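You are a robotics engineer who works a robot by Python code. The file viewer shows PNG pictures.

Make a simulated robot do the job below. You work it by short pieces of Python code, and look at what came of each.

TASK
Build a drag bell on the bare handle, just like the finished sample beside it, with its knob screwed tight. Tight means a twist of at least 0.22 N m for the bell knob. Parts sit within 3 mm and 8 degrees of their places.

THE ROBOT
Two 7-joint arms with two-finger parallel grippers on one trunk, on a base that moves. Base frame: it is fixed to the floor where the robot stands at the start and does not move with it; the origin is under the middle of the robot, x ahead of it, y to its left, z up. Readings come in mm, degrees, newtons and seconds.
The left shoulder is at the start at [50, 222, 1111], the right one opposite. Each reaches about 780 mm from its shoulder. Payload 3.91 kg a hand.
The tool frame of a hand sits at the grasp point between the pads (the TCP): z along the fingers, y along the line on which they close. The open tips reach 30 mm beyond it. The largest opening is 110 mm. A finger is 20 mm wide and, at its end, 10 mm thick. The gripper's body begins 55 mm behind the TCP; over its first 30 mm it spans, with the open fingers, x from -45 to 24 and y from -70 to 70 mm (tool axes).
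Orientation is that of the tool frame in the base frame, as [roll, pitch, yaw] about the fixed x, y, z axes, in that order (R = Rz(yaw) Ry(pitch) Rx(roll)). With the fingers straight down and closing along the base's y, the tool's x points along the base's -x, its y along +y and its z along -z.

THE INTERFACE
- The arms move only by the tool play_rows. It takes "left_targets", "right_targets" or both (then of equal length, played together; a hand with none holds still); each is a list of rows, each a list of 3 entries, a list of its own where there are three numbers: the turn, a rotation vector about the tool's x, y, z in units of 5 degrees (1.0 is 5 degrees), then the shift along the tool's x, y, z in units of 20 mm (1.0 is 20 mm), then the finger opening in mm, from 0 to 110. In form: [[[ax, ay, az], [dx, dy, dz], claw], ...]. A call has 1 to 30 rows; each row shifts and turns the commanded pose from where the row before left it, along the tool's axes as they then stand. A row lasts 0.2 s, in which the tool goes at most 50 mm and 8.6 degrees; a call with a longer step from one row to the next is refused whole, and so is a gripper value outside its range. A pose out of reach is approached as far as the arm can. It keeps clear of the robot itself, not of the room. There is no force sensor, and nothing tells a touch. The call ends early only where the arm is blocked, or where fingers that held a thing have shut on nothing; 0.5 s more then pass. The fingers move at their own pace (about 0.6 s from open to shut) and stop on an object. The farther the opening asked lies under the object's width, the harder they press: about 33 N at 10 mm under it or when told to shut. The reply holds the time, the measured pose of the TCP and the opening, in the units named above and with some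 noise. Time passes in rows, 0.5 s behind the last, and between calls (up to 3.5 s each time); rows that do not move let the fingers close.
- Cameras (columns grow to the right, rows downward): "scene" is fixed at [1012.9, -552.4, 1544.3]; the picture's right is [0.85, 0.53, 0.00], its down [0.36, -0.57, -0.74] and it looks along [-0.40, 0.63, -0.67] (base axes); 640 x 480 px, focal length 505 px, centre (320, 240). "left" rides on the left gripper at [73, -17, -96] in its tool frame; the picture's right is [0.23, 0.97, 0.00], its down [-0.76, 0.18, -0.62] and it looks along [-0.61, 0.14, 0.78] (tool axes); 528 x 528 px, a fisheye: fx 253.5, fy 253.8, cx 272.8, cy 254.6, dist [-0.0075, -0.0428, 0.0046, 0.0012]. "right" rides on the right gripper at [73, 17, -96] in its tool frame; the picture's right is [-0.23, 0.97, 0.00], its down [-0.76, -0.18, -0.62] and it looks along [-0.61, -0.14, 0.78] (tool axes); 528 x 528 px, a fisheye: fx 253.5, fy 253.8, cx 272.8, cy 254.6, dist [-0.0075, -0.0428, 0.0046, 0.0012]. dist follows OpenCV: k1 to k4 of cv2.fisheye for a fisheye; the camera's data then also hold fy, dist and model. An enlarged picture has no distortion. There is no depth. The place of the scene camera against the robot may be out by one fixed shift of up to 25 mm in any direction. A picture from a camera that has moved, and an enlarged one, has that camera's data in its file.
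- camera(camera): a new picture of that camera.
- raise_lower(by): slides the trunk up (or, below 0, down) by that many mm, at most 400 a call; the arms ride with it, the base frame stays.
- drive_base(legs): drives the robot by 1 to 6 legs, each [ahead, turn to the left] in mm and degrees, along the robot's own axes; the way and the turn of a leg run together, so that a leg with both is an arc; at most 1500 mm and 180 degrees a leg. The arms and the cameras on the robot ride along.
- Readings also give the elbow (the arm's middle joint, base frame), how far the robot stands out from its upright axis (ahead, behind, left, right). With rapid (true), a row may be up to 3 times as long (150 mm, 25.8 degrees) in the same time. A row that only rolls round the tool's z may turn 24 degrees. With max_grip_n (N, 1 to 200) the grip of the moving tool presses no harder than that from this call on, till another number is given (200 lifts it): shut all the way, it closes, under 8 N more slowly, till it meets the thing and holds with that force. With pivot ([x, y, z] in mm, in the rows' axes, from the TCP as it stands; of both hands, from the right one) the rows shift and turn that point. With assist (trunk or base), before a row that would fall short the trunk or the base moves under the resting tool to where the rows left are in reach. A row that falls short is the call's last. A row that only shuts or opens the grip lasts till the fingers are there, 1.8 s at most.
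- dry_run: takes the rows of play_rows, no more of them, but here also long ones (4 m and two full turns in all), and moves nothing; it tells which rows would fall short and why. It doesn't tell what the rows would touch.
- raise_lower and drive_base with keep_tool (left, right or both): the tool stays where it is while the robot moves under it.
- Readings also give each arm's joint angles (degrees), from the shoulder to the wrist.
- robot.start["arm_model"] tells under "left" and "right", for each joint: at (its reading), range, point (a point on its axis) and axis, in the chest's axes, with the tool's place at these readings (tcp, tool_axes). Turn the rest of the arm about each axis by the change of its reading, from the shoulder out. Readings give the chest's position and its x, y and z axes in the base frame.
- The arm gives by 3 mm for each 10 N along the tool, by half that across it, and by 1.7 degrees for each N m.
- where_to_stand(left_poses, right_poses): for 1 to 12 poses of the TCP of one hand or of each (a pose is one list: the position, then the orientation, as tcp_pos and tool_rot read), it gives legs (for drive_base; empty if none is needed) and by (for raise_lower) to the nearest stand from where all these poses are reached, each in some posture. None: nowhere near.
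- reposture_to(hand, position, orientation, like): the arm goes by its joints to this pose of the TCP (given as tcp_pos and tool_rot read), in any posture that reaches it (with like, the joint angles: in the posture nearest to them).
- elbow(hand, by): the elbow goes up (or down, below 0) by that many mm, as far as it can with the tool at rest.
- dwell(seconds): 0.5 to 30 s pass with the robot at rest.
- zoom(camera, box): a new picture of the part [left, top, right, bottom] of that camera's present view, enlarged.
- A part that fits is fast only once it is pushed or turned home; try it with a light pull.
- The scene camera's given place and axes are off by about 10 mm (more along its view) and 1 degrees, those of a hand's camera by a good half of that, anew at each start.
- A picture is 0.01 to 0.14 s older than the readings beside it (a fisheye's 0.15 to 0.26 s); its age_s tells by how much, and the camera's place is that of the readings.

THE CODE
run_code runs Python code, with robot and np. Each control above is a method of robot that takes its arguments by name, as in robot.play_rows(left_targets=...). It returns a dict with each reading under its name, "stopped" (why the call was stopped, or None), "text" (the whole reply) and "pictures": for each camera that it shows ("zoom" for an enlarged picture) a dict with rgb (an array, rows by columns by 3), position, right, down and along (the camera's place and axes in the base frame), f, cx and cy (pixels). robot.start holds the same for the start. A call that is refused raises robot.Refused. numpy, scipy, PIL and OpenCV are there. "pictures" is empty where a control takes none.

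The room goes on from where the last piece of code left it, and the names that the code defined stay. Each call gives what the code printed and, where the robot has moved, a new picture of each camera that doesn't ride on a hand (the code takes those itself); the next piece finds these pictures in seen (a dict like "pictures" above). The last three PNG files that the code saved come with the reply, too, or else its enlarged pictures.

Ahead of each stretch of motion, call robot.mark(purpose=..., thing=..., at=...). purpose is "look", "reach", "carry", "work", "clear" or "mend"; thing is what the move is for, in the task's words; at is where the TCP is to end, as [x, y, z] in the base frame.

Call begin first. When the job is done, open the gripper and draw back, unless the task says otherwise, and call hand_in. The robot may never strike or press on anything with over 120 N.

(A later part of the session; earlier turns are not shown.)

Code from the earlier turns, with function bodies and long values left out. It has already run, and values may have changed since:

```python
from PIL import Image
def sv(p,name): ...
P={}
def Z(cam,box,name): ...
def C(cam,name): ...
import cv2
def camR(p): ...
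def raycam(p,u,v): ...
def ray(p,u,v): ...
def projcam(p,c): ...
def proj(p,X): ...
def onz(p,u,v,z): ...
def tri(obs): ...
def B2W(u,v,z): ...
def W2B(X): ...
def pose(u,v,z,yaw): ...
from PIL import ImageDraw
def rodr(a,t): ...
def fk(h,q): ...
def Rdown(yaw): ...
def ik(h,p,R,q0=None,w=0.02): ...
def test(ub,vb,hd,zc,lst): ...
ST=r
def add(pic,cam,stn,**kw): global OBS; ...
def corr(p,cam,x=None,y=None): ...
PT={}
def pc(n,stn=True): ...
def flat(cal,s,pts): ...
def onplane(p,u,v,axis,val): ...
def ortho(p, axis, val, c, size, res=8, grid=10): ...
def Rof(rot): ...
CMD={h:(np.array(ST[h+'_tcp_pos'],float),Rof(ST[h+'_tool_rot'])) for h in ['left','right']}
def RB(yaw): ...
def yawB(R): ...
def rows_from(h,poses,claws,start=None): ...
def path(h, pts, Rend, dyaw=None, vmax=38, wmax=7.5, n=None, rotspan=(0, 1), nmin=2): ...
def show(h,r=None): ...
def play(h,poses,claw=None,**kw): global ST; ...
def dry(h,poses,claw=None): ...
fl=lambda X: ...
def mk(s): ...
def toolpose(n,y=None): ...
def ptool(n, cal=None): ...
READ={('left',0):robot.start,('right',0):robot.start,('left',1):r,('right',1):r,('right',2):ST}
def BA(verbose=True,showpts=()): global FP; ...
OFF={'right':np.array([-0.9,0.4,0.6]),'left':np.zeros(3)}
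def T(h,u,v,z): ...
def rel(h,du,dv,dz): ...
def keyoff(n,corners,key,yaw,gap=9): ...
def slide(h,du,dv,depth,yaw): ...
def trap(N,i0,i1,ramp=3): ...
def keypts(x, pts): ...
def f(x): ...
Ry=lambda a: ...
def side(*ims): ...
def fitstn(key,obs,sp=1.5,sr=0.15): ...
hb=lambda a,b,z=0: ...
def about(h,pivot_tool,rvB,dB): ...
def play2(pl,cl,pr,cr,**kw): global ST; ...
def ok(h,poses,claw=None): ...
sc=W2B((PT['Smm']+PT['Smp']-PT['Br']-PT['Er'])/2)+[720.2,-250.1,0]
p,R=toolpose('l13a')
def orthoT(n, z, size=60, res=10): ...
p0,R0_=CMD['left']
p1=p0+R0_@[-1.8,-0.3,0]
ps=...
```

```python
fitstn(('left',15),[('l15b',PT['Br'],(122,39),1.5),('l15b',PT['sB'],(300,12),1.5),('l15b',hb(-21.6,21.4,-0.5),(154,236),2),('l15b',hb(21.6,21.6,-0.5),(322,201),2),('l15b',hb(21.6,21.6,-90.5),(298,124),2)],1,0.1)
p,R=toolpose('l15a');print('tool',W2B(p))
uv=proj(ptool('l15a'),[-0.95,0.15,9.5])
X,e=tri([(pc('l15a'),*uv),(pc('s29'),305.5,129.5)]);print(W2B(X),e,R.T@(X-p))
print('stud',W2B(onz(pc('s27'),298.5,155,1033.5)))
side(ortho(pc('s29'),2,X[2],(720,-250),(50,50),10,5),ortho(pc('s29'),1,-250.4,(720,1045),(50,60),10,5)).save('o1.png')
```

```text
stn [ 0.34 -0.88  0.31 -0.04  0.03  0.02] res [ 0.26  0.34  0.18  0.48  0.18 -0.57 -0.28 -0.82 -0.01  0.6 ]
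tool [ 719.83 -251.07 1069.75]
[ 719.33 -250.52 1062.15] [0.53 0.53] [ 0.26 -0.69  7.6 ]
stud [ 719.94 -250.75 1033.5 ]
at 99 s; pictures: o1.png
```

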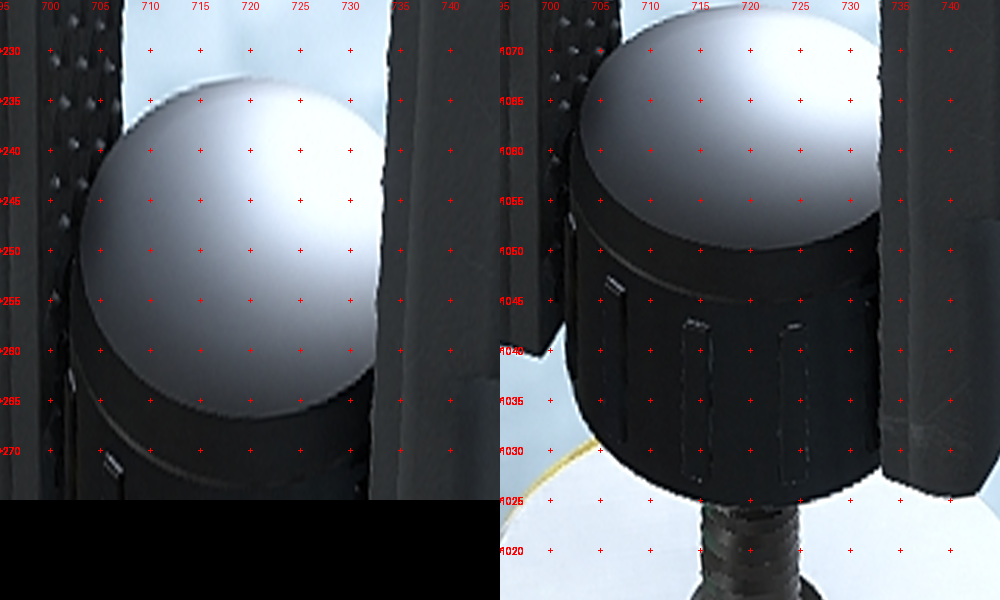

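```python
p0=CMD['left'][0]
play('left',[(p0+B2W(0.3,-0.2,-z),RB(425)) for z in (2,4.5,7,9.5)])
def knobview(tag):
    Z('left',[190,140,370,320],'lk'+tag);add('lk'+tag,'left',tag)
    Z('scene',[360,160,440,240],'sk'+tag);add('sk'+tag,'scene',0)
    print('tool by camera pose',W2B(toolpose('lk'+tag)[0]),'yaw %.2f'%yawB(toolpose('lk'+tag)[1]),'cmd',W2B(CMD['left'][0]))
    side(ortho(pc('sk'+tag),1,-250.4,(720,1035),(70,75),8,5),orthoT('lk'+tag,8)).save('o1.png')
knobview('a')
```

```text
left t 100.2 tcpB [ 721.57 -251.93 1062.3 ] yawB 65.15 meas-cmd [ 1.87 -0.93 -1.5 ] rot err [ 0.18 -0.08  0.15] w 35.1 
   q [128.8, -9.3, -103.7, 80.9, -48.4, 79.7, 147.3] elbowB [ 666.81   25.57 1288.5 ] chest [ 385.22 -121.76 1110.6 ] stopped None
tool by camera pose [ 719.7  -251.53 1060.88] yaw 65.05 cmd [ 719.7 -251.  1063.8]
at 100 s; pictures: scene, lka.png, ska.png, o1.png
```

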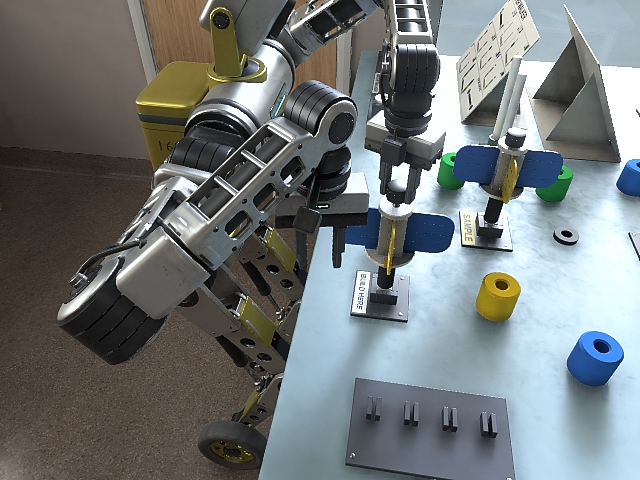

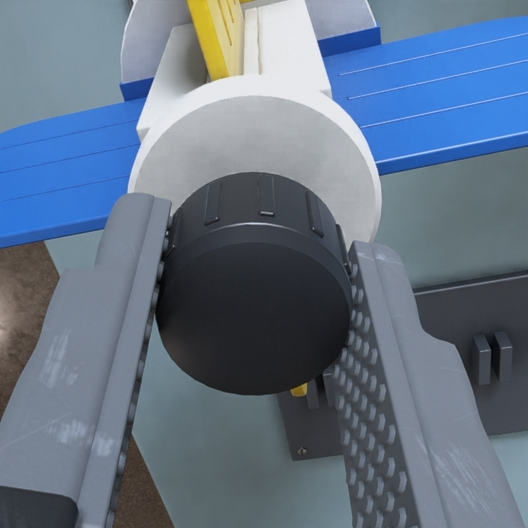

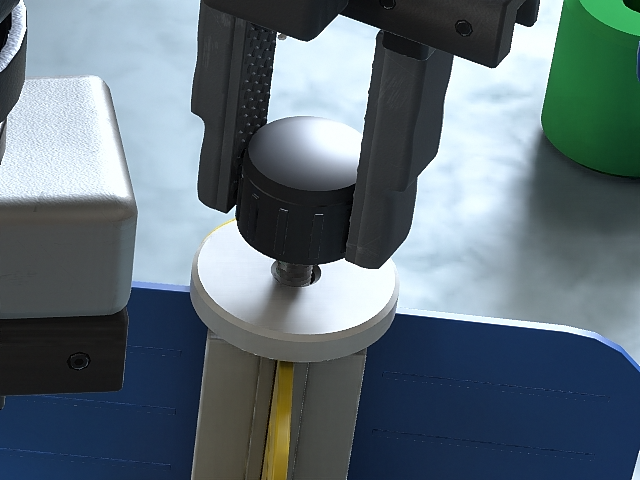

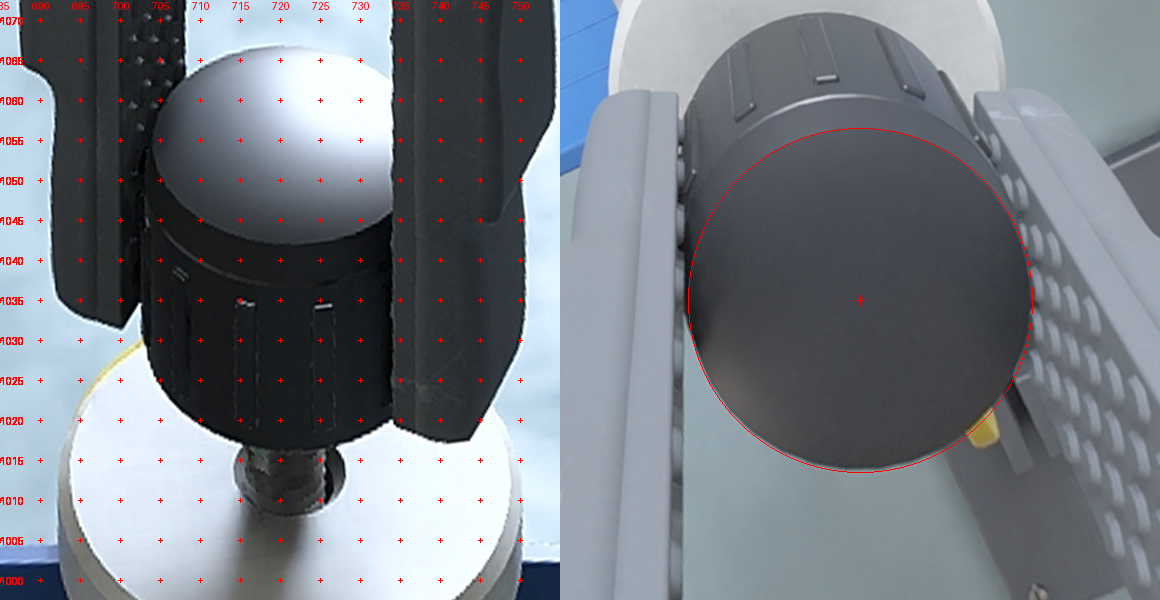

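```python
YAW=425.
def turn(dyaw,dz=0,step=20,claw=None,du=0,dv=0,**kw):
    global YAW
    n=max(1,int(np.ceil(abs(dyaw)/step)));e=trap(n+1,0,n+1,1) if n>2 else np.arange(1,n+1)/n
    p0=CMD['left'][0];ps=[(p0+B2W(du*a,dv*a,dz*a),RB(YAW+dyaw*a)) for a in e]
    play('left',ps,claw,**kw);YAW+=dyaw
robot.mark(purpose='work',thing='bell knob, screwed onto the stud',at=fl(B2W(720.1,-250.4,1046)))
turn(-180,-2.5,du=-0.5)
knobview('b')
```

```text
left t 102.7 tcpB [ 721.29 -250.6  1059.3 ] yawB -114.85 meas-cmd [ 2.09  0.4  -2.  ] rot err [ 0.05 -0.13  0.15] w 35.1 
   q [108.8, -8.2, -82.9, 81.1, -72.2, 96.8, -22.7] elbowB [ 713.63   33.81 1208.4 ] chest [ 385.13 -121.72 1110.6 ] stopped None
tool by camera pose [ 719.79 -249.58 1058.67] yaw -115.06 cmd [ 719.2 -251.  1061.3]
at 103 s; pictures: scene, lkb.png, skb.png, o1.png
```

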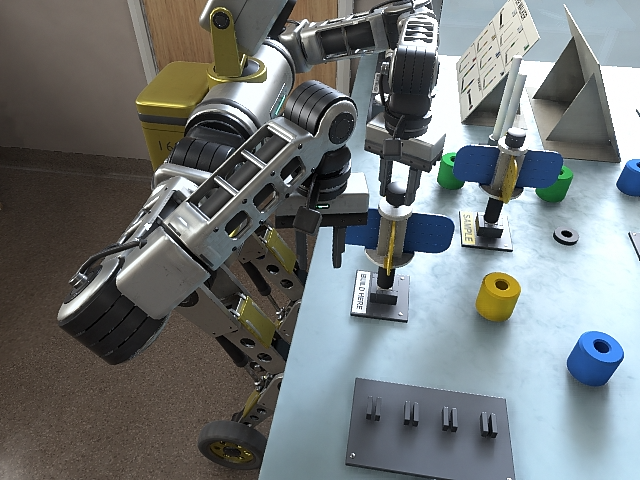

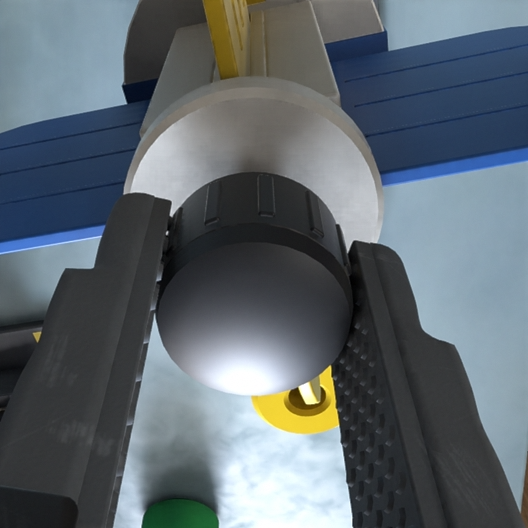

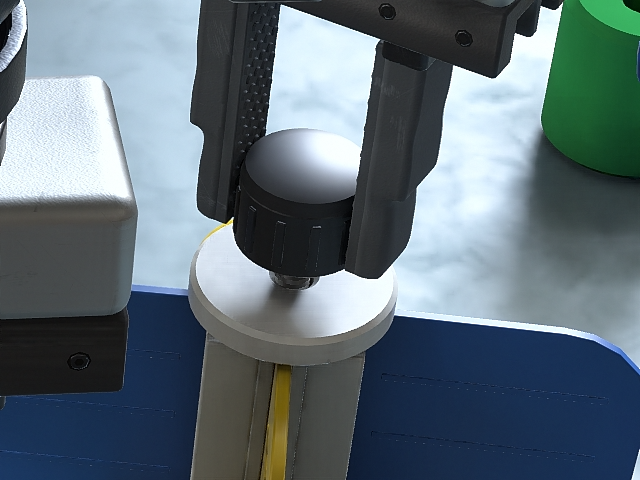

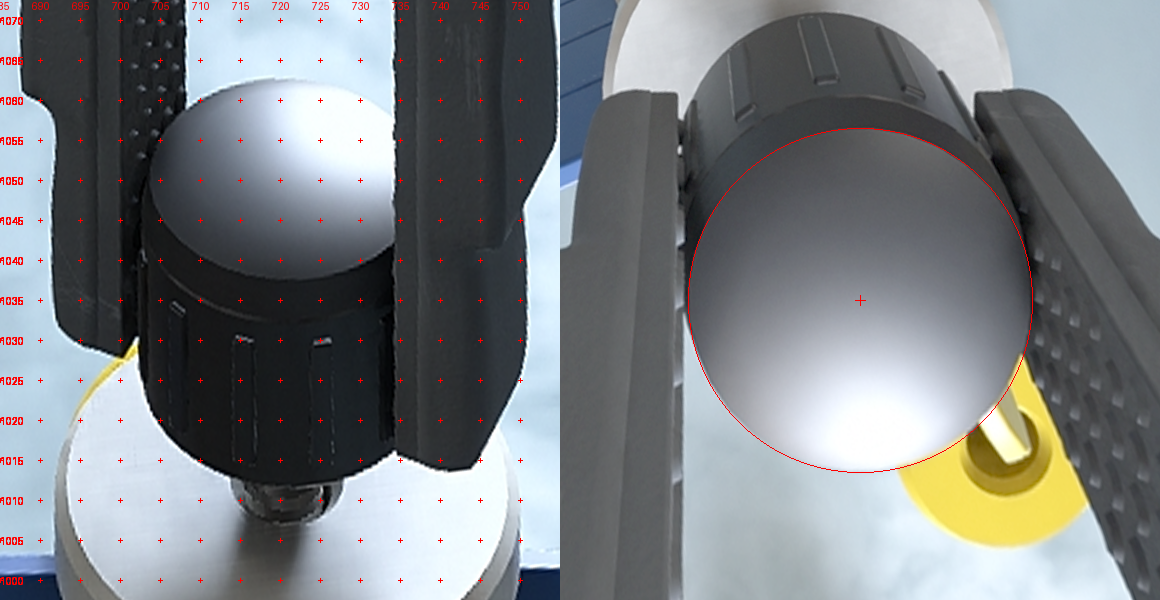

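```python
turn(-135,-4.2,dv=0.6)
knobview('c')
```

```text
left t 104.6 tcpB [ 719.98 -250.35 1055.1 ] yawB 110.15 meas-cmd [ 0.78  0.05 -2.  ] rot err [-0.09 -0.03  0.15] w 35.1 
   q [102.8, -9.0, -77.4, 81.7, -78.8, 102.0, -155.9] elbowB [ 719.42   32.32 1179.7 ] chest [ 385.22 -121.76 1110.8 ] stopped None
tool by camera pose [ 720.47 -250.69 1054.07] yaw 110.03 cmd [ 719.2 -250.4 1057.1]
at 105 s; pictures: scene, lkc.png, skc.png, o1.png
```

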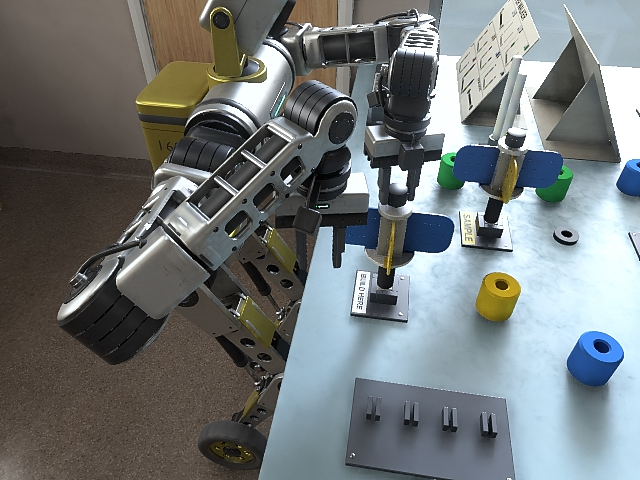

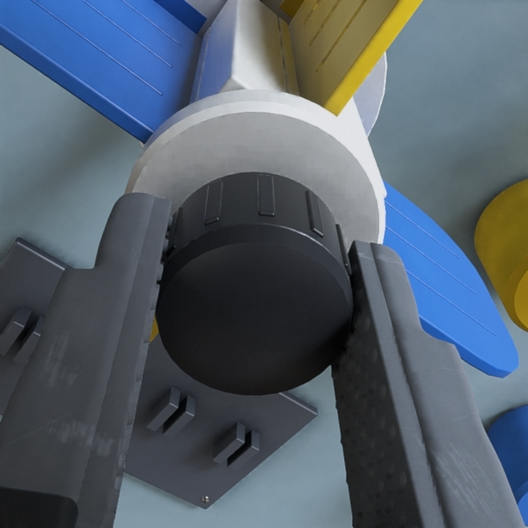

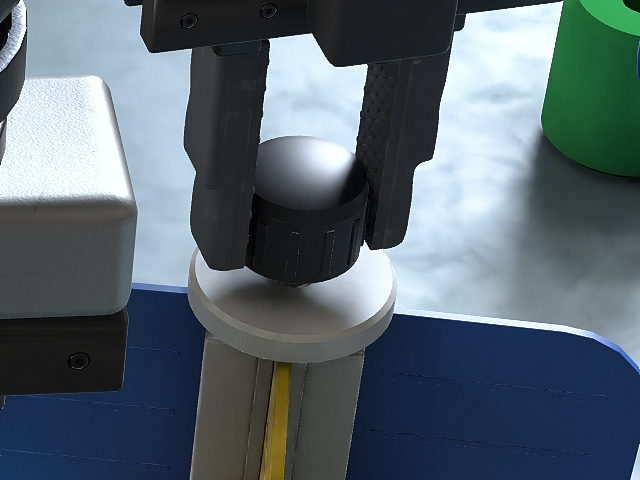

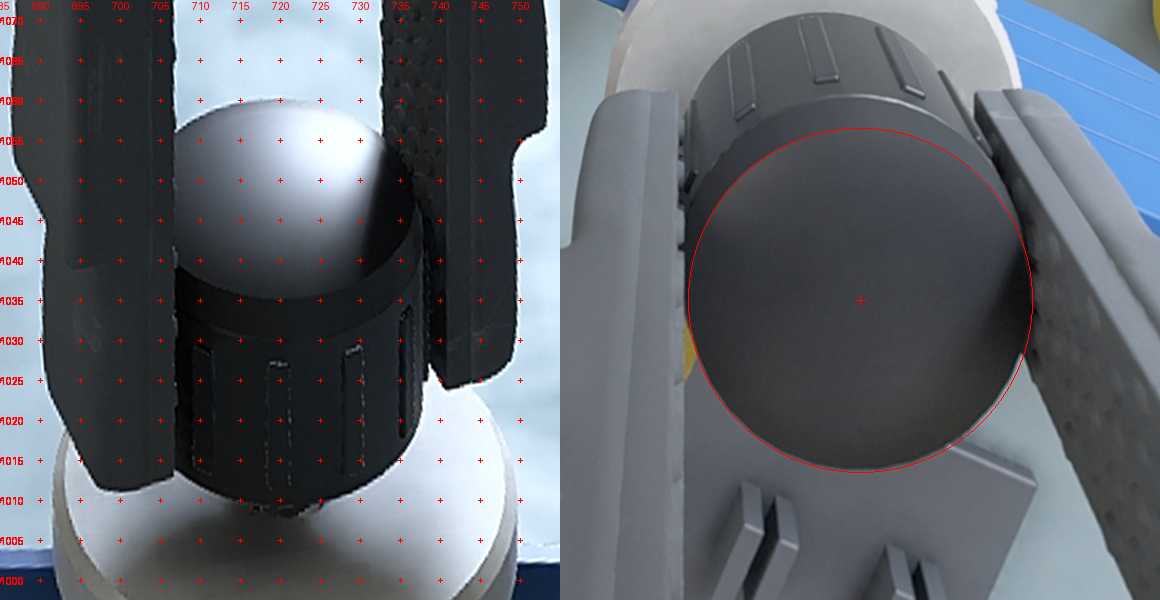

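```python
p0=CMD['left'][0]
play('left',[(p0+B2W(0,0,-z),RB(YAW)) for z in (2,4,5.5)])
knobview('d')
```

```text
left t 105.3 tcpB [ 719.02 -250.03 1052.5 ] yawB 110.15 meas-cmd [-0.18  0.37  0.9 ] rot err [-0.15 -0.16  0.15] w 35.1 
   q [102.5, -8.7, -77.6, 82.3, -79.1, 101.6, -155.6] elbowB [ 719.17   31.01 1178.3 ] chest [ 384.9  -121.73 1111.  ] stopped None
tool by camera pose [ 720.39 -250.08 1052.78] yaw 110.10 cmd [ 719.2 -250.4 1051.6]
at 105 s; pictures: scene, lkd.png, skd.png, o1.png
```

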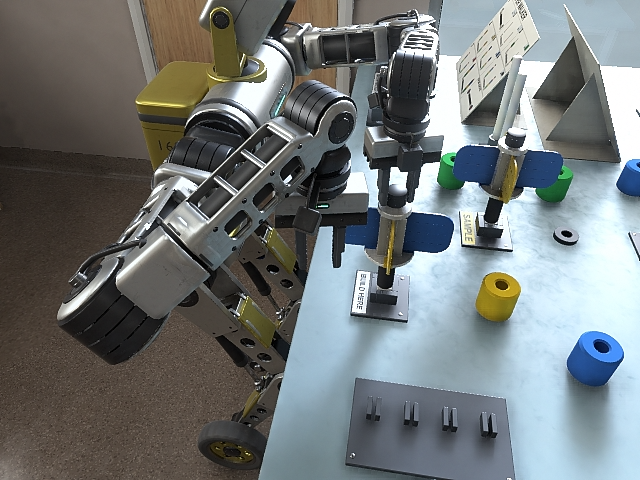

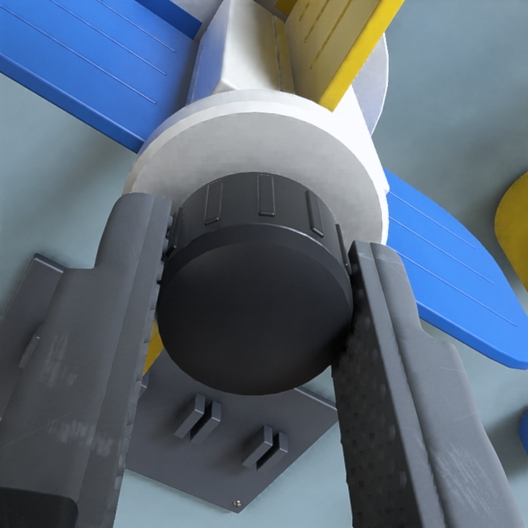

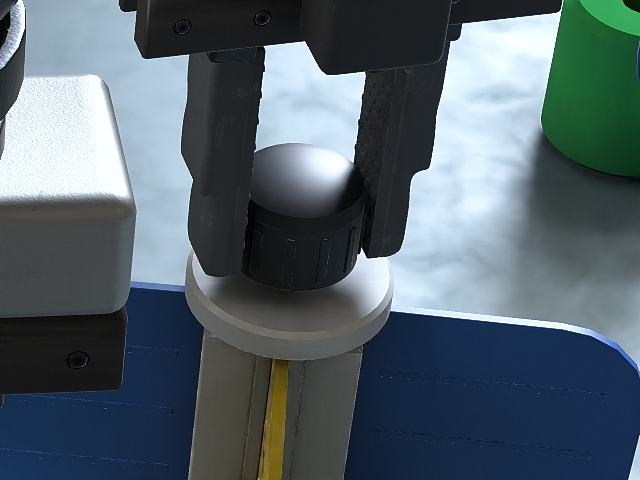

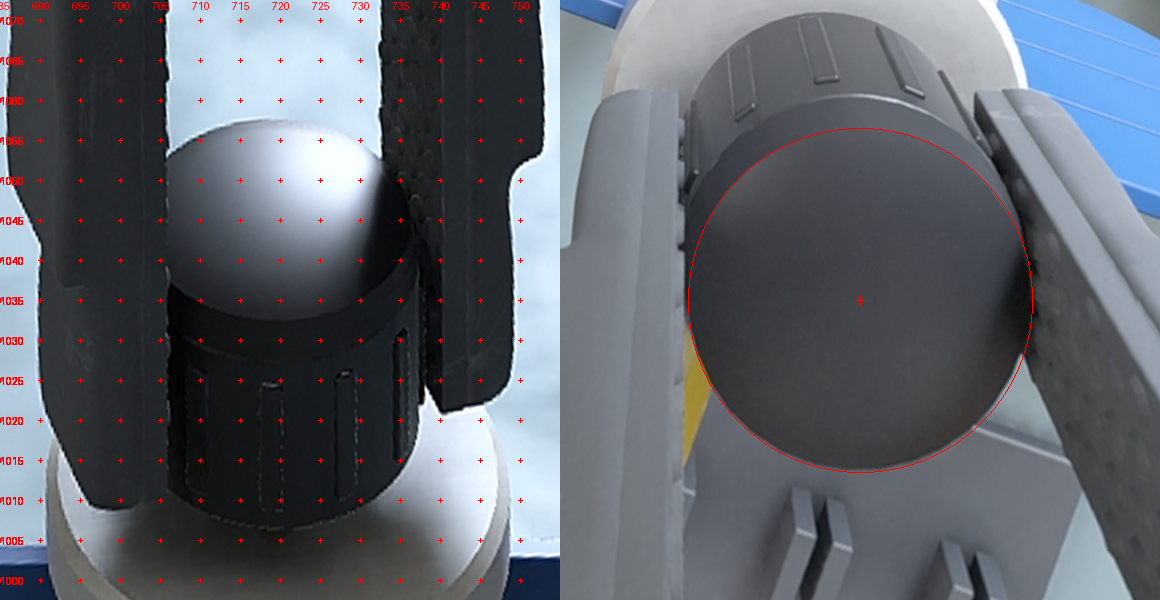

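```python
play('left',[CMD['left']],46)
turn(320,3.0,step=22.5,du=0.4)
play('left',[CMD['left']],0)
knobview('e')
p0=CMD['left'][0];e=trap(17,0,17,1)
ps=[(p0+B2W(0,0,-1.5*min(1,(i+1)/2)-2.5*a),RB(YAW-320*a)) for i,a in enumerate(e)]
play('left',ps);YAW-=320
knobview('f')
side(ortho(pc('ske'),1,-250.4,(720,1030),(70,75),8,5),ortho(pc('skf'),1,-250.4,(720,1030),(70,75),8,5)).save('o2.png')
side(orthoT('lke',8),orthoT('lkf',8)).save('o1.png')
```

```text
left t 105.9 tcpB [ 720.21 -250.56 1048.4 ] yawB 110.15 meas-cmd [ 1.01 -0.16 -3.2 ] rot err [ 0.03 -0.09  0.15] w 45.7 
   q [102.2, -8.8, -78.0, 82.4, -79.2, 101.5, -155.7] elbowB [ 718.86   33.99 1177.1 ] chest [ 385.04 -121.68 1110.7 ] stopped None
left t 109.5 tcpB [ 720.57 -249.52 1051.9 ] yawB 70.35 meas-cmd [ 0.97  0.88 -2.7 ] rot err [-0.19  0.07  0.35] w 45.7 
   q [133.4, -10.8, -109.9, 82.1, -41.7, 74.2, 148.9] elbowB [ 651.94   22.68 1304.4 ] chest [ 385.54 -120.81 1112.3 ] stopped None
left t 110.3 tcpB [ 720.52 -249.38 1051.9 ] yawB 70.35 meas-cmd [ 0.92  1.02 -2.7 ] rot err [-0.19  0.07  0.35] w 34.8 
   q [133.3, -10.8, -109.8, 82.1, -41.7, 74.2, 148.9] elbowB [ 651.94   22.68 1304.4 ] chest [ 385.54 -120.81 1112.3 ] stopped None
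tool by camera pose [ 719.99 -248.79 1052.72] yaw 70.25 cmd [ 719.6 -250.4 1054.6]
left t 114.1 tcpB [ 720.25 -251.45 1052.1 ] yawB 110.45 meas-cmd [ 0.65 -1.05  1.5 ] rot err [-0.    0.    0.45] w 34.8 
   q [102.8, -9.0, -78.1, 81.4, -78.6, 101.5, -156.0] elbowB [ 715.34   30.53 1178.7 ] chest [ 383.85 -121.15 1113.  ] stopped None
tool by camera pose [ 721.22 -249.94 1050.44] yaw 110.22 cmd [ 719.6 -250.4 1050.6]
at 114 s; pictures: scene, skf.png, o2.png, o1.png
```

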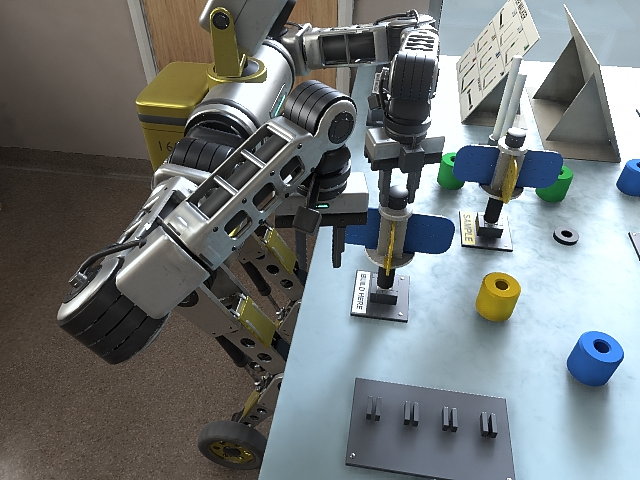

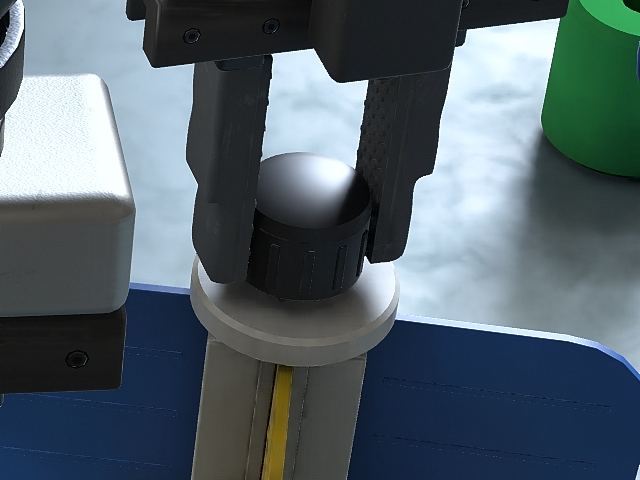

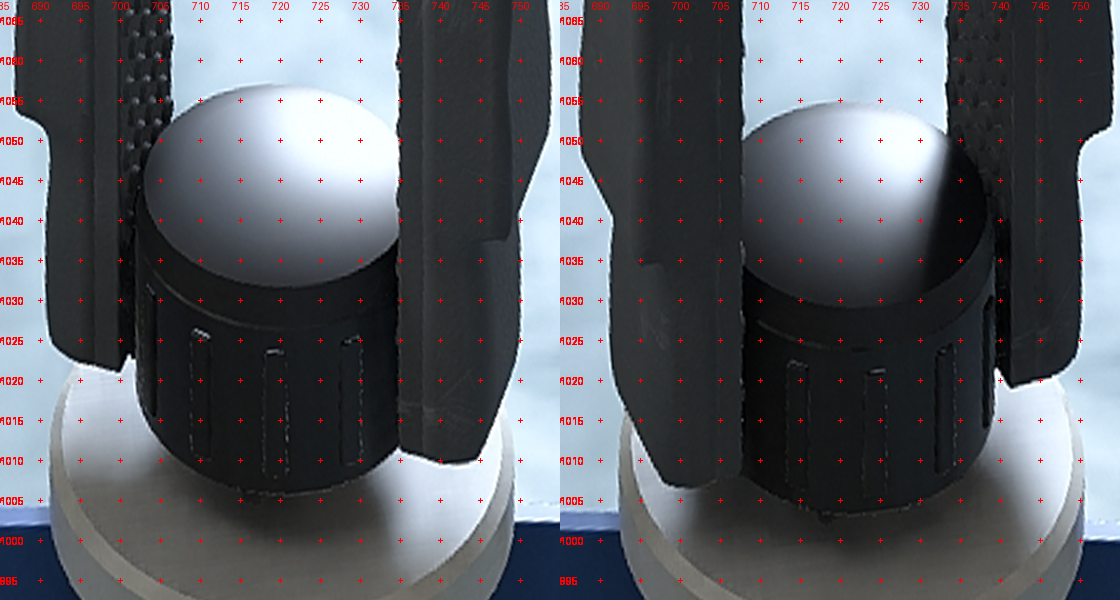

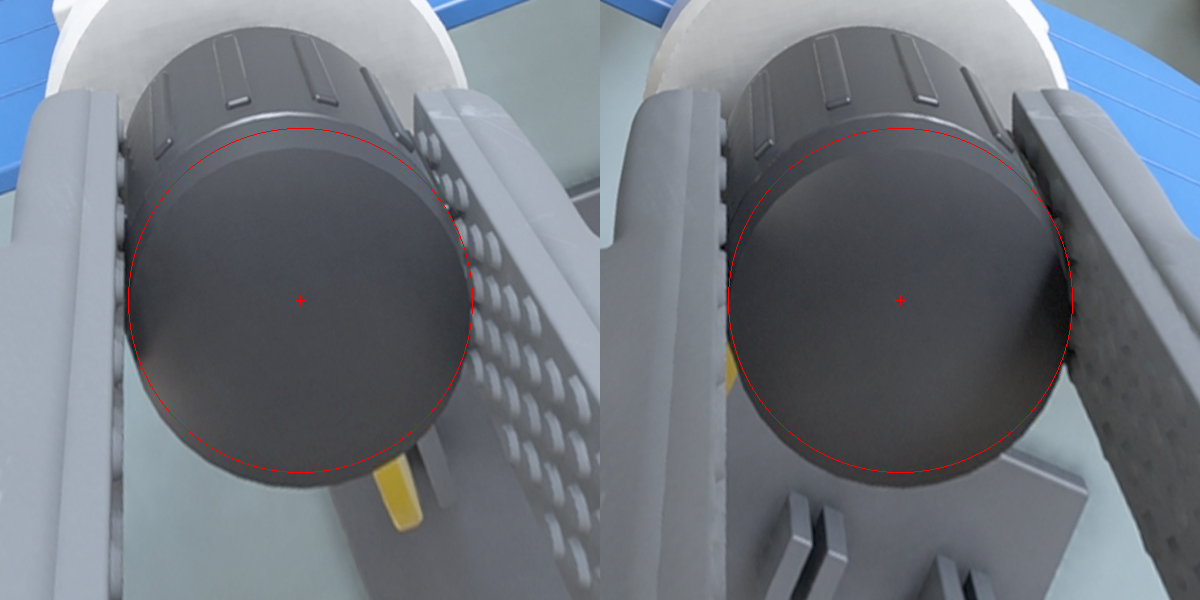

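```python
def gap(tag):
    im=np.asarray(ortho(pc('sk'+tag),1,-250.4,(720.3,1020),(6,90),10,1000)).astype(float).mean((1,2));z=1065-np.arange(len(im))/10
    g=np.gradient(cv2.GaussianBlur(im[:,None],(1,7),1.5)[:,0])
    m=(z<1040)&(z>1020);zr=z[m][np.argmin(g[m])]
    m=(z<1062)&(z>1043);zb=z[m][np.argmax(np.abs(g[m]))]
    im2=np.asarray(ortho(pc('sk'+tag),1,-250.4,(765,1020),(6,90),10,1000)).astype(float).mean((1,2));g2=np.gradient(cv2.GaussianBlur(im2[:,None],(1,7),1.5)[:,0])
    im3=np.asarray(ortho(pc('sk'+tag),1,-250.4,(720.3,1020),(2,90),10,10000)).astype(float).mean(1);g3=np.gradient(cv2.GaussianBlur((im3[:,0]-im3[:,2])[:,None],(1,7),1.5)[:,0])
    m=(z<990)&(z>976);zc=z[m][np.argmax(g3[m])]
    print(tag,'rim front %.1f back %.1f cap foot %.1f  diff %.1f'%(zr,zb,zc,zr-zc));return zr-zc
def stroke(t1,t2,ang=320,back=320,up=0,dv=0,du=0,grip=10,press=0.6,pitch=1.5):
    global YAW
    play('left',[CMD['left']],46)
    turn(back,up,step=22.5,dv=dv,du=du)
    play('left',[CMD['left']],0,max_grip_n=grip)
    knobview(t1)
    turn(-ang,-press-pitch*ang/360,step=20,dv=-dv*0.5)
    knobview(t2);gap(t1);gap(t2)
    side(ortho(pc('sk'+t1),1,-250.4,(720,1020),(70,90),7,5),ortho(pc('sk'+t2),1,-250.4,(720,1020),(70,90),7,5)).save('o2.png')
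    side(orthoT('lk'+t1,8),orthoT('lk'+t2,8)).save('o1.png')
for t in 'bcdef': gap(t)
stroke('g','h',up=2.8,dv=-1.2,du=-0.3)
```

```text
b rim front 1037.7 back 1061.9 cap foot 979.7  diff 58.0
c rim front 1026.9 back 1060.2 cap foot 980.4  diff 46.5
d rim front 1024.2 back 1057.6 cap foot 981.0  diff 43.2
e rim front 1031.7 back 1057.0 cap foot 980.4  diff 51.3
f rim front 1029.2 back 1054.7 cap foot 979.4  diff 49.8
left t 114.7 tcpB [ 721.04 -251.15 1047.6 ] yawB 110.35 meas-cmd [ 1.44 -0.75 -3.  ] rot err [-0.08 -0.35  0.35] w 45.6 
   q [102.6, -8.9, -78.4, 82.2, -79.1, 101.1, -155.7] elbowB [ 720.61   29.82 1179.7 ] chest [ 384.16 -121.18 1112.9 ] stopped None
left t 118.3 tcpB [ 721.37 -252.61 1049.6 ] yawB 70.25 meas-cmd [ 2.07 -1.01 -3.8 ] rot err [0.35 0.09 0.25] w 45.6 
   q [132.8, -11.4, -109.7, 81.3, -42.0, 74.6, 149.0] elbowB [ 653.01   21.66 1302.1 ] chest [ 383.91 -121.5  1113.5 ] stopped None
left t 119.5 tcpB [ 720.48 -252.65 1051.4 ] yawB 70.05 meas-cmd [ 1.18 -1.05 -2.  ] rot err [0.32 0.31 0.05] w 35.4 
   q [132.7, -11.4, -109.7, 81.2, -42.1, 74.8, 148.7] elbowB [ 653.01   21.66 1302.1 ] chest [ 383.95 -121.41 1113.5 ] stopped None
tool by camera pose [ 720.35 -252.61 1050.06] yaw 69.91 cmd [ 719.3 -251.6 1053.4]
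left t 123.2 tcpB [ 720.71 -251.88 1048.9 ] yawB 109.85 meas-cmd [ 1.41 -0.88 -2.57] rot err [-0.07  0.19 -0.15] w 35.3 
   q [102.0, -9.1, -77.8, 81.7, -79.3, 101.6, -156.1] elbowB [ 719.53   29.86 1178.1 ] chest [ 384.86 -120.61 1112.6 ] stopped None
tool by camera pose [ 720.97 -251.67 1049.88] yaw 109.82 cmd [ 719.3  -251.   1051.47]
g rim front 1029.8 back 1055.2 cap foot 980.0  diff 49.8
h rim front 1028.5 back 1054.0 cap foot 980.1  diff 48.4
at 123 s; pictures: scene, skh.png, o2.png, o1.png
```

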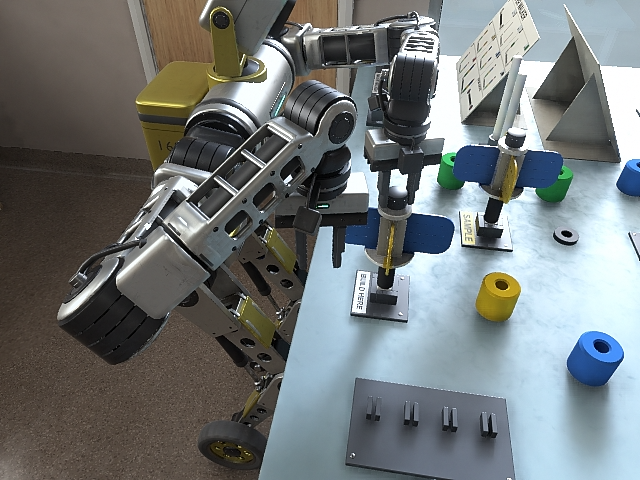

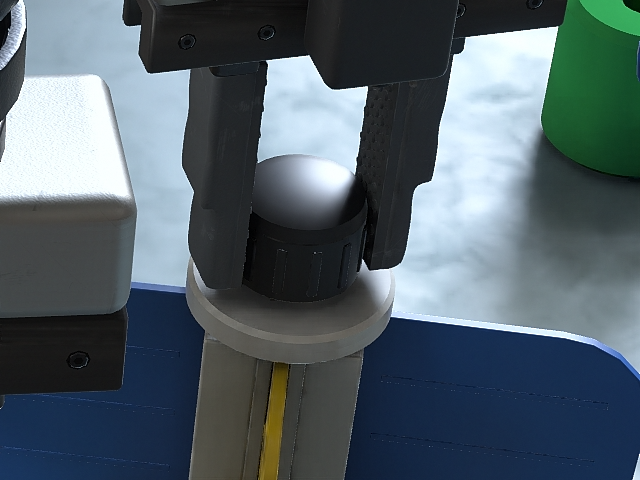

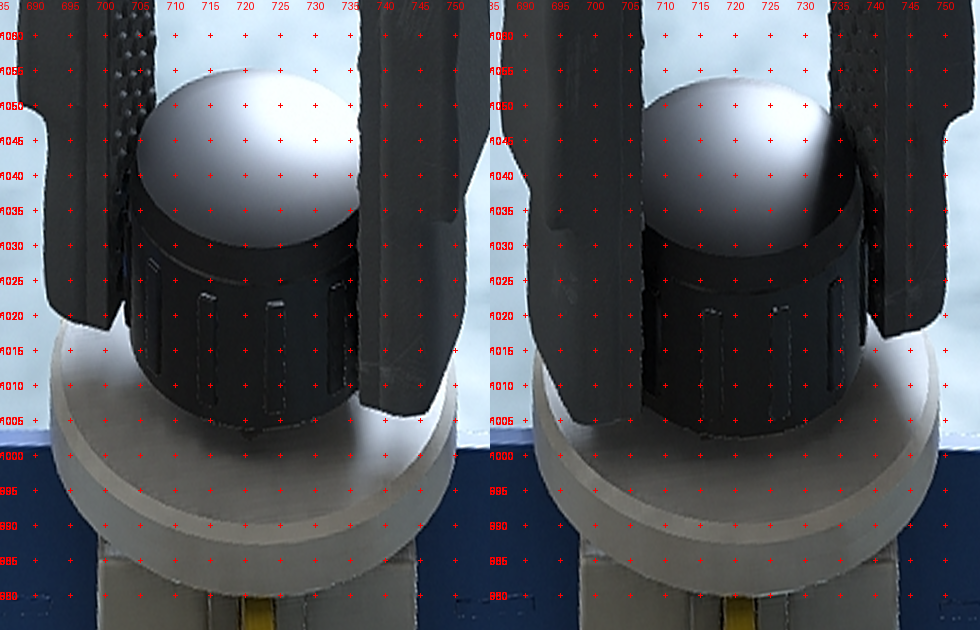

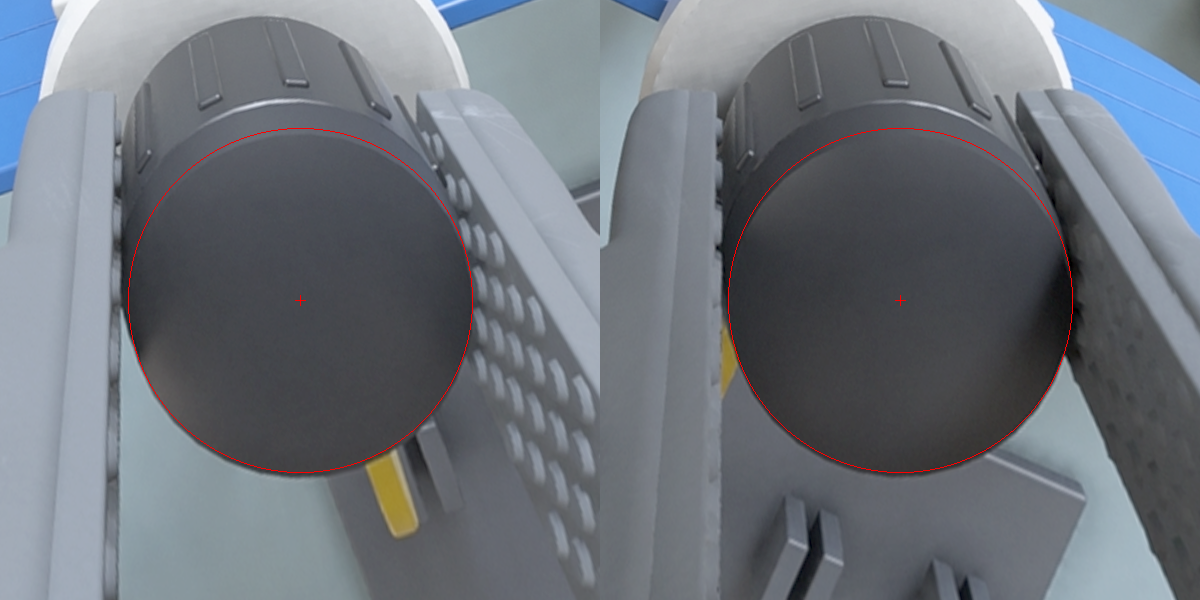

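```python
def stroke(t1,t2,ang=320,back=320,grip=10,press=0.6,pitch=1.5):
    play('left',[CMD['left']],46)
    turn(back,press,step=22.5)
    play('left',[CMD['left']],0,max_grip_n=grip)
    knobview(t1)
    turn(-ang,-press-pitch*ang/360,step=20)
    knobview(t2);adv=gap(t1)-gap(t2)
    side(ortho(pc('sk'+t1),1,-250.4,(720,1020),(70,90),7,5),ortho(pc('sk'+t2),1,-250.4,(720,1020),(70,90),7,5)).save('o2.png')
    side(orthoT('lk'+t1,8),orthoT('lk'+t2,8)).save('o1.png');return adv
a=stroke('i','j')
if 1.15<a<1.8 and not ST['stopped'] and abs((yawB(Rof(ST['left_tool_rot']))-YAW+180)%360-180)<0.6: stroke('k','l')
```

```text
left t 123.7 tcpB [ 719.6  -251.93 1047.7 ] yawB 109.75 meas-cmd [ 0.3  -0.93 -3.77] rot err [ 0.01 -0.32 -0.25] w 46.5 
   q [102.1, -9.1, -78.0, 82.2, -79.6, 101.5, -155.9] elbowB [ 719.53   29.86 1178.1 ] chest [ 385.04 -120.69 1112.5 ] stopped None
left t 127.3 tcpB [ 719.61 -252.15 1048.1 ] yawB 70.25 meas-cmd [ 0.31 -1.15 -3.97] rot err [-0.07 -0.19  0.25] w 46.5 
   q [132.3, -11.0, -109.2, 82.0, -43.2, 74.3, 149.9] elbowB [ 656.82   21.6  1303.1 ] chest [ 384.91 -120.74 1112.8 ] stopped None
left t 128.6 tcpB [ 719.52 -252.11 1048.  ] yawB 69.95 meas-cmd [ 0.22 -1.11 -4.07] rot err [-0.07 -0.19 -0.05] w 35.3 
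   q [132.2, -11.0, -109.1, 82.1, -43.3, 74.4, 149.5] elbowB [ 653.31   22.07 1299.6 ] chest [ 384.95 -120.65 1112.8 ] stopped None
tool by camera pose [ 721.15 -252.12 1047.44] yaw 69.82 cmd [ 719.3  -251.   1052.07]
left t 132.5 tcpB [ 719.69 -251.97 1047.4 ] yawB 110.05 meas-cmd [ 0.39 -0.97 -2.73] rot err [0.09 0.03 0.05] w 35.3 
   q [102.2, -9.1, -78.2, 81.9, -79.2, 101.3, -155.8] elbowB [ 723.38   30.88 1177.8 ] chest [ 385.04 -120.69 1112.2 ] stopped None
tool by camera pose [ 720.14 -251.42 1048.17] yaw 109.91 cmd [ 719.3  -251.   1050.13]
i rim front 1028.9 back 1054.3 cap foot 980.3  diff 48.6
j rim front 1027.6 back 1053.0 cap foot 980.5  diff 47.1
left t 133.0 tcpB [ 719.56 -252.02 1047.3 ] yawB 110.05 meas-cmd [ 0.26 -1.02 -2.83] rot err [0.09 0.03 0.05] w 46.4 
   q [102.2, -9.1, -78.2, 81.9, -79.2, 101.3, -155.9] elbowB [ 723.38   30.88 1177.8 ] chest [ 384.95 -120.65 1112.1 ] stopped None
left t 136.7 tcpB [ 719.98 -251.56 1047.6 ] yawB 70.15 meas-cmd [ 0.68 -0.56 -3.13] rot err [-0.2  -0.25  0.15] w 46.4 
   q [136.6, -12.5, -113.6, 82.1, -36.9, 71.3, 145.9] elbowB [ 639.36   15.59 1316.  ] chest [ 385.42 -121.3  1111.2 ] stopped None
left t 137.8 tcpB [ 719.85 -251.61 1047.6 ] yawB 70.25 meas-cmd [ 0.55 -0.61 -3.13] rot err [-0.1  -0.28  0.25] w 35.1 
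   q [136.6, -12.5, -113.6, 82.1, -36.9, 71.3, 146.0] elbowB [ 639.36   15.59 1316.  ] chest [ 385.42 -121.3  1111.2 ] stopped None
tool by camera pose [ 719.65 -251.53 1046.42] yaw 70.06 cmd [ 719.3  -251.   1050.73]
left t 141.6 tcpB [ 719.81 -250.71 1047.4 ] yawB 109.95 meas-cmd [ 0.51  0.29 -1.4 ] rot err [-0.19 -0.07 -0.05] w 35.1 
   q [103.1, -8.7, -79.3, 82.3, -78.2, 99.9, -156.1] elbowB [ 720.78   31.93 1182.6 ] chest [ 385.88 -121.51 1111.6 ] stopped None
tool by camera pose [ 719.52 -251.53 1046.05] yaw 109.70 cmd [ 719.3 -251.  1048.8]
k rim front 1027.5 back 1053.0 cap foot 980.6  diff 46.9
l rim front 1026.1 back 1051.6 cap foot 980.4  diff 45.7
at 142 s; pictures: scene, skl.png, o2.png, o1.png
```

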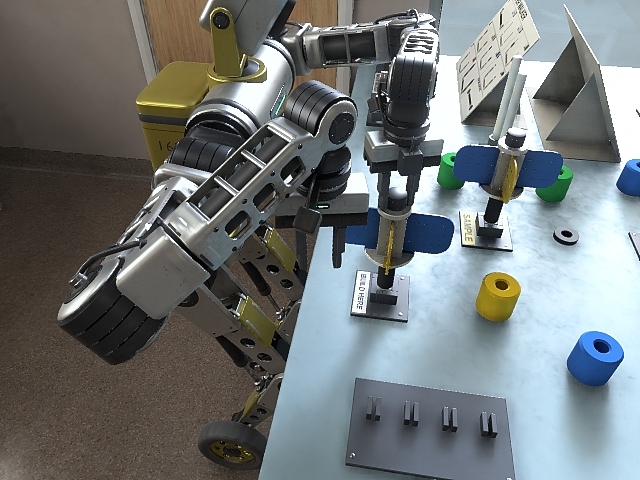

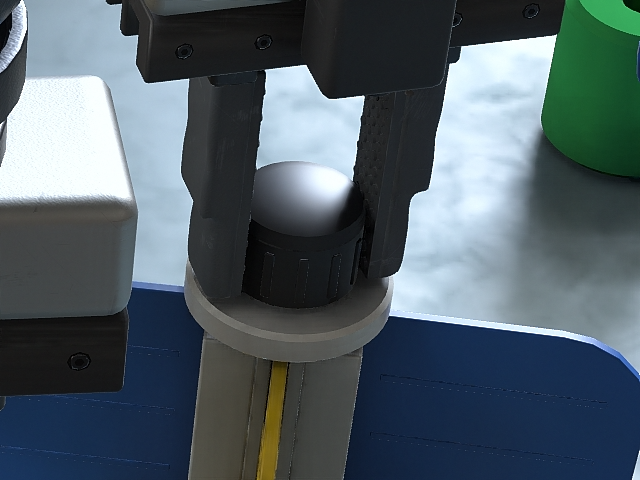

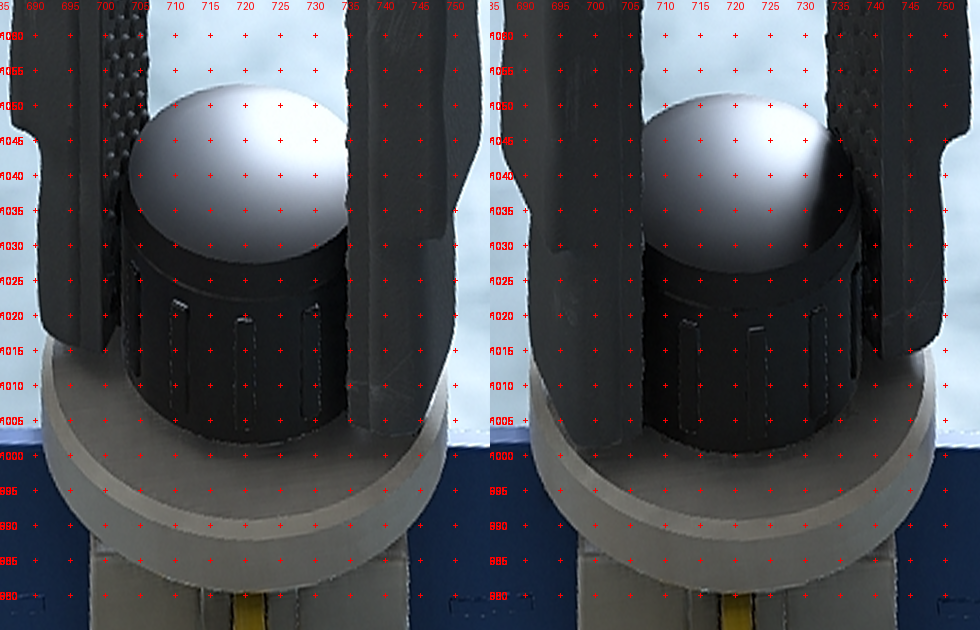

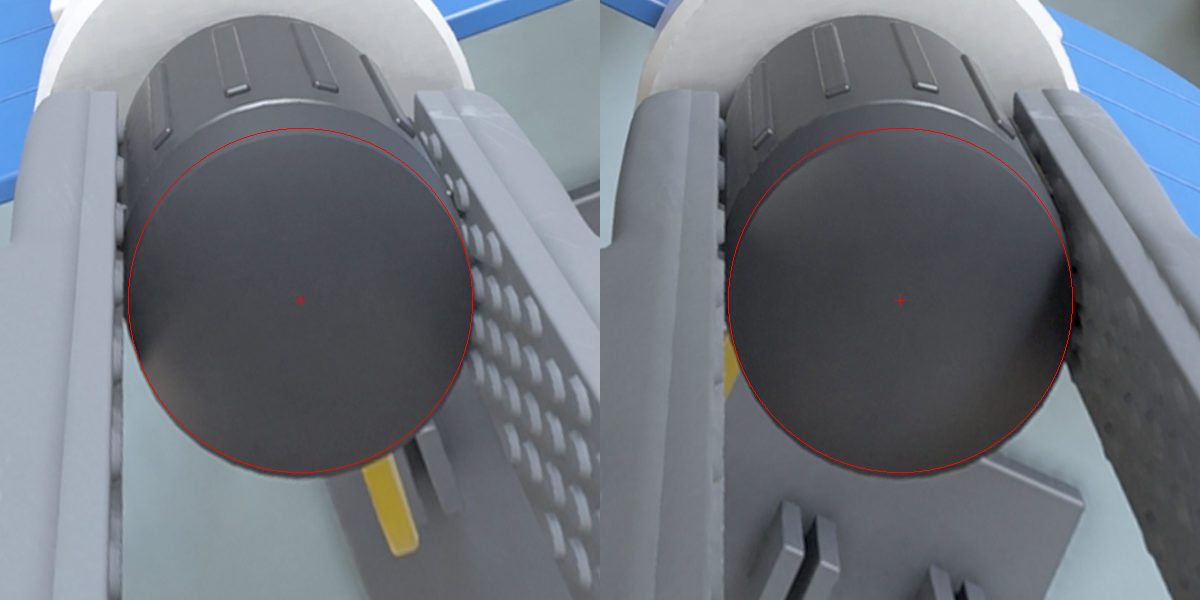

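```python
def ribs(tag):
    n='lk'+tag;a=np.radians(np.arange(-50,25,0.2));zz=np.arange(15,29,0.5);A,Zz=np.meshgrid(a,zz)
    uv=proj(ptool(n),np.stack([18.2*np.cos(A).ravel()-0.4,18.2*np.sin(A).ravel(),Zz.ravel()],1)).reshape(A.shape+(2,)).astype(np.float32)
    im=cv2.remap(np.asarray(P[n]['rgb']).astype(np.float32).mean(2),uv[...,0],uv[...,1],cv2.INTER_CUBIC)
    g=np.abs(np.gradient(np.log(cv2.GaussianBlur(im,(0,0),2).mean(0))));g=g-g.mean()
    return np.degrees(np.angle((g*np.hanning(len(g))*np.exp(12j*a)).sum()))/12
def hyaw(tag):
    o=[]
    for u in (682,790):
        im=np.asarray(ortho(pc('sk'+tag),1,-250.4,(u,1002),(4,24),10,10000)).astype(float)[...,0].mean(1);z=1014-np.arange(len(im))/10
        g=np.gradient(cv2.GaussianBlur(im[:,None],(1,9),2)[:,0]);o.append(z[np.argmin(g)])
    return np.degrees((o[1]-o[0])/0.82/108)
def state(tag):
    Z('left',[190,140,370,320],'lk'+tag);add('lk'+tag,'left',tag)
    Z('scene',[360,160,460,240],'sk'+tag);add('sk'+tag,'scene',0)
    w=lambda a:(a+180)%360-180
    s=dict(yaw=YAW,lag=w(yawB(Rof(ST['left_tool_rot']))-YAW),lagcam=w(yawB(toolpose('lk'+tag)[1])-YAW),rib=ribs(tag),handle=hyaw(tag),gap=gap(tag),w=ST['left_width'])
    print(tag,{k:round(float(v),2) for k,v in s.items()});return s
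print([round(ribs(t),1) for t in 'efghijkl'])
play('left',[CMD['left']],46)
turn(320,1.0,step=22.5)
play('left',[CMD['left']],0,max_grip_n=10)
s0=state('m0')
for i,ang in enumerate([130,30,30,30,30,30,30]):
    turn(-ang,-1.5*ang/360-(0.4 if i==0 else 0),step=15)
    s=state('m%d'%(i+1));last='m%d'%(i+1)
    if s['lag']>0.6 or abs((s['rib']-s0['rib']+15)%30-15)>2.5 or abs(s['handle']-s0['handle'])>1.0 or ST['stopped']: break
side(orthoT('lkm0',8),orthoT('lk'+last,8)).save('o1.png')
```

```text
[np.float64(12.4), np.float64(12.4), np.float64(2.6), np.float64(4.1), np.float64(-7.4), np.float64(-6.2), np.float64(13.4), np.float64(13.3)]
left t 142.1 tcpB [ 719.68 -250.76 1047.4 ] yawB 109.95 meas-cmd [ 0.38  0.24 -1.4 ] rot err [-0.19 -0.07 -0.05] w 45.8 
   q [103.1, -8.7, -79.3, 82.3, -78.2, 99.9, -156.1] elbowB [ 720.78   31.93 1182.6 ] chest [ 385.88 -121.51 1111.6 ] stopped None
left t 145.7 tcpB [ 720.24 -252.22 1047.1 ] yawB 70.45 meas-cmd [ 0.94 -1.22 -2.7 ] rot err [0.   0.   0.45] w 45.8 
   q [135.6, -12.4, -112.9, 81.7, -38.0, 72.0, 146.6] elbowB [ 642.1    15.36 1311.6 ] chest [ 385.88 -121.51 1111.7 ] stopped None
left t 147.0 tcpB [ 719.83 -252.14 1047.1 ] yawB 69.95 meas-cmd [ 0.53 -1.14 -2.7 ] rot err [ 0.09 -0.03 -0.05] w 35.4 
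   q [135.5, -12.4, -112.8, 81.8, -38.1, 72.1, 146.3] elbowB [ 642.83   15.03 1313.4 ] chest [ 385.88 -121.51 1111.7 ] stopped None
m0 rim front 1026.2 back 1051.7 cap foot 977.8  diff 48.4
m0 {'yaw': 430.0, 'lag': -0.05, 'lagcam': -0.21, 'rib': 1.94, 'handle': -0.71, 'gap': 48.4, 'w': 35.4}
left t 149.4 tcpB [ 720.31 -250.82 1047.7 ] yawB -60.15 meas-cmd [ 1.01  0.18 -1.16] rot err [-0.1   0.17 -0.15] w 35.5 
   q [117.9, -8.0, -94.5, 82.0, -61.3, 86.0, 28.4] elbowB [ 697.96   37.95 1248.7 ] chest [ 385.88 -121.51 1111.4 ] stopped None
m1 rim front 1024.5 back 1050.3 cap foot 979.4  diff 45.1
m1 {'yaw': 300.0, 'lag': -0.15, 'lagcam': -0.27, 'rib': 1.2, 'handle': -0.78, 'gap': 45.1, 'w': 35.5}
left t 150.2 tcpB [ 720.58 -250.95 1047.7 ] yawB -90.05 meas-cmd [ 1.28  0.05 -1.03] rot err [ 0.    0.1  -0.05] w 35.5 
   q [114.5, -7.9, -91.1, 81.9, -65.2, 89.1, 0.1] elbowB [ 702.49   37.57 1233.  ] chest [ 385.88 -121.51 1111.4 ] stopped None
m2 rim front 1023.9 back 1049.8 cap foot 978.8  diff 45.1
m2 {'yaw': 270.0, 'lag': -0.05, 'lagcam': -0.08, 'rib': 2.82, 'handle': -0.78, 'gap': 45.1, 'w': 35.5}
left t 150.9 tcpB [ 719.69 -250.99 1047.3 ] yawB -119.65 meas-cmd [ 0.39  0.01 -1.31] rot err [ 0.09 -0.05  0.35] w 35.3 
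   q [112.8, -7.8, -89.2, 82.2, -67.4, 90.7, -28.6] elbowB [ 707.2    36.35 1224.4 ] chest [ 384.68 -122.72 1111.7 ] stopped None
m3 rim front 1025.8 back 1051.2 cap foot 980.6  diff 45.2
m3 {'yaw': 240.0, 'lag': 0.35, 'lagcam': 0.19, 'rib': 14.71, 'handle': -0.91, 'gap': 45.2, 'w': 35.3}
at 151 s; pictures: scene, lkm3.png, skm3.png, o1.png
```

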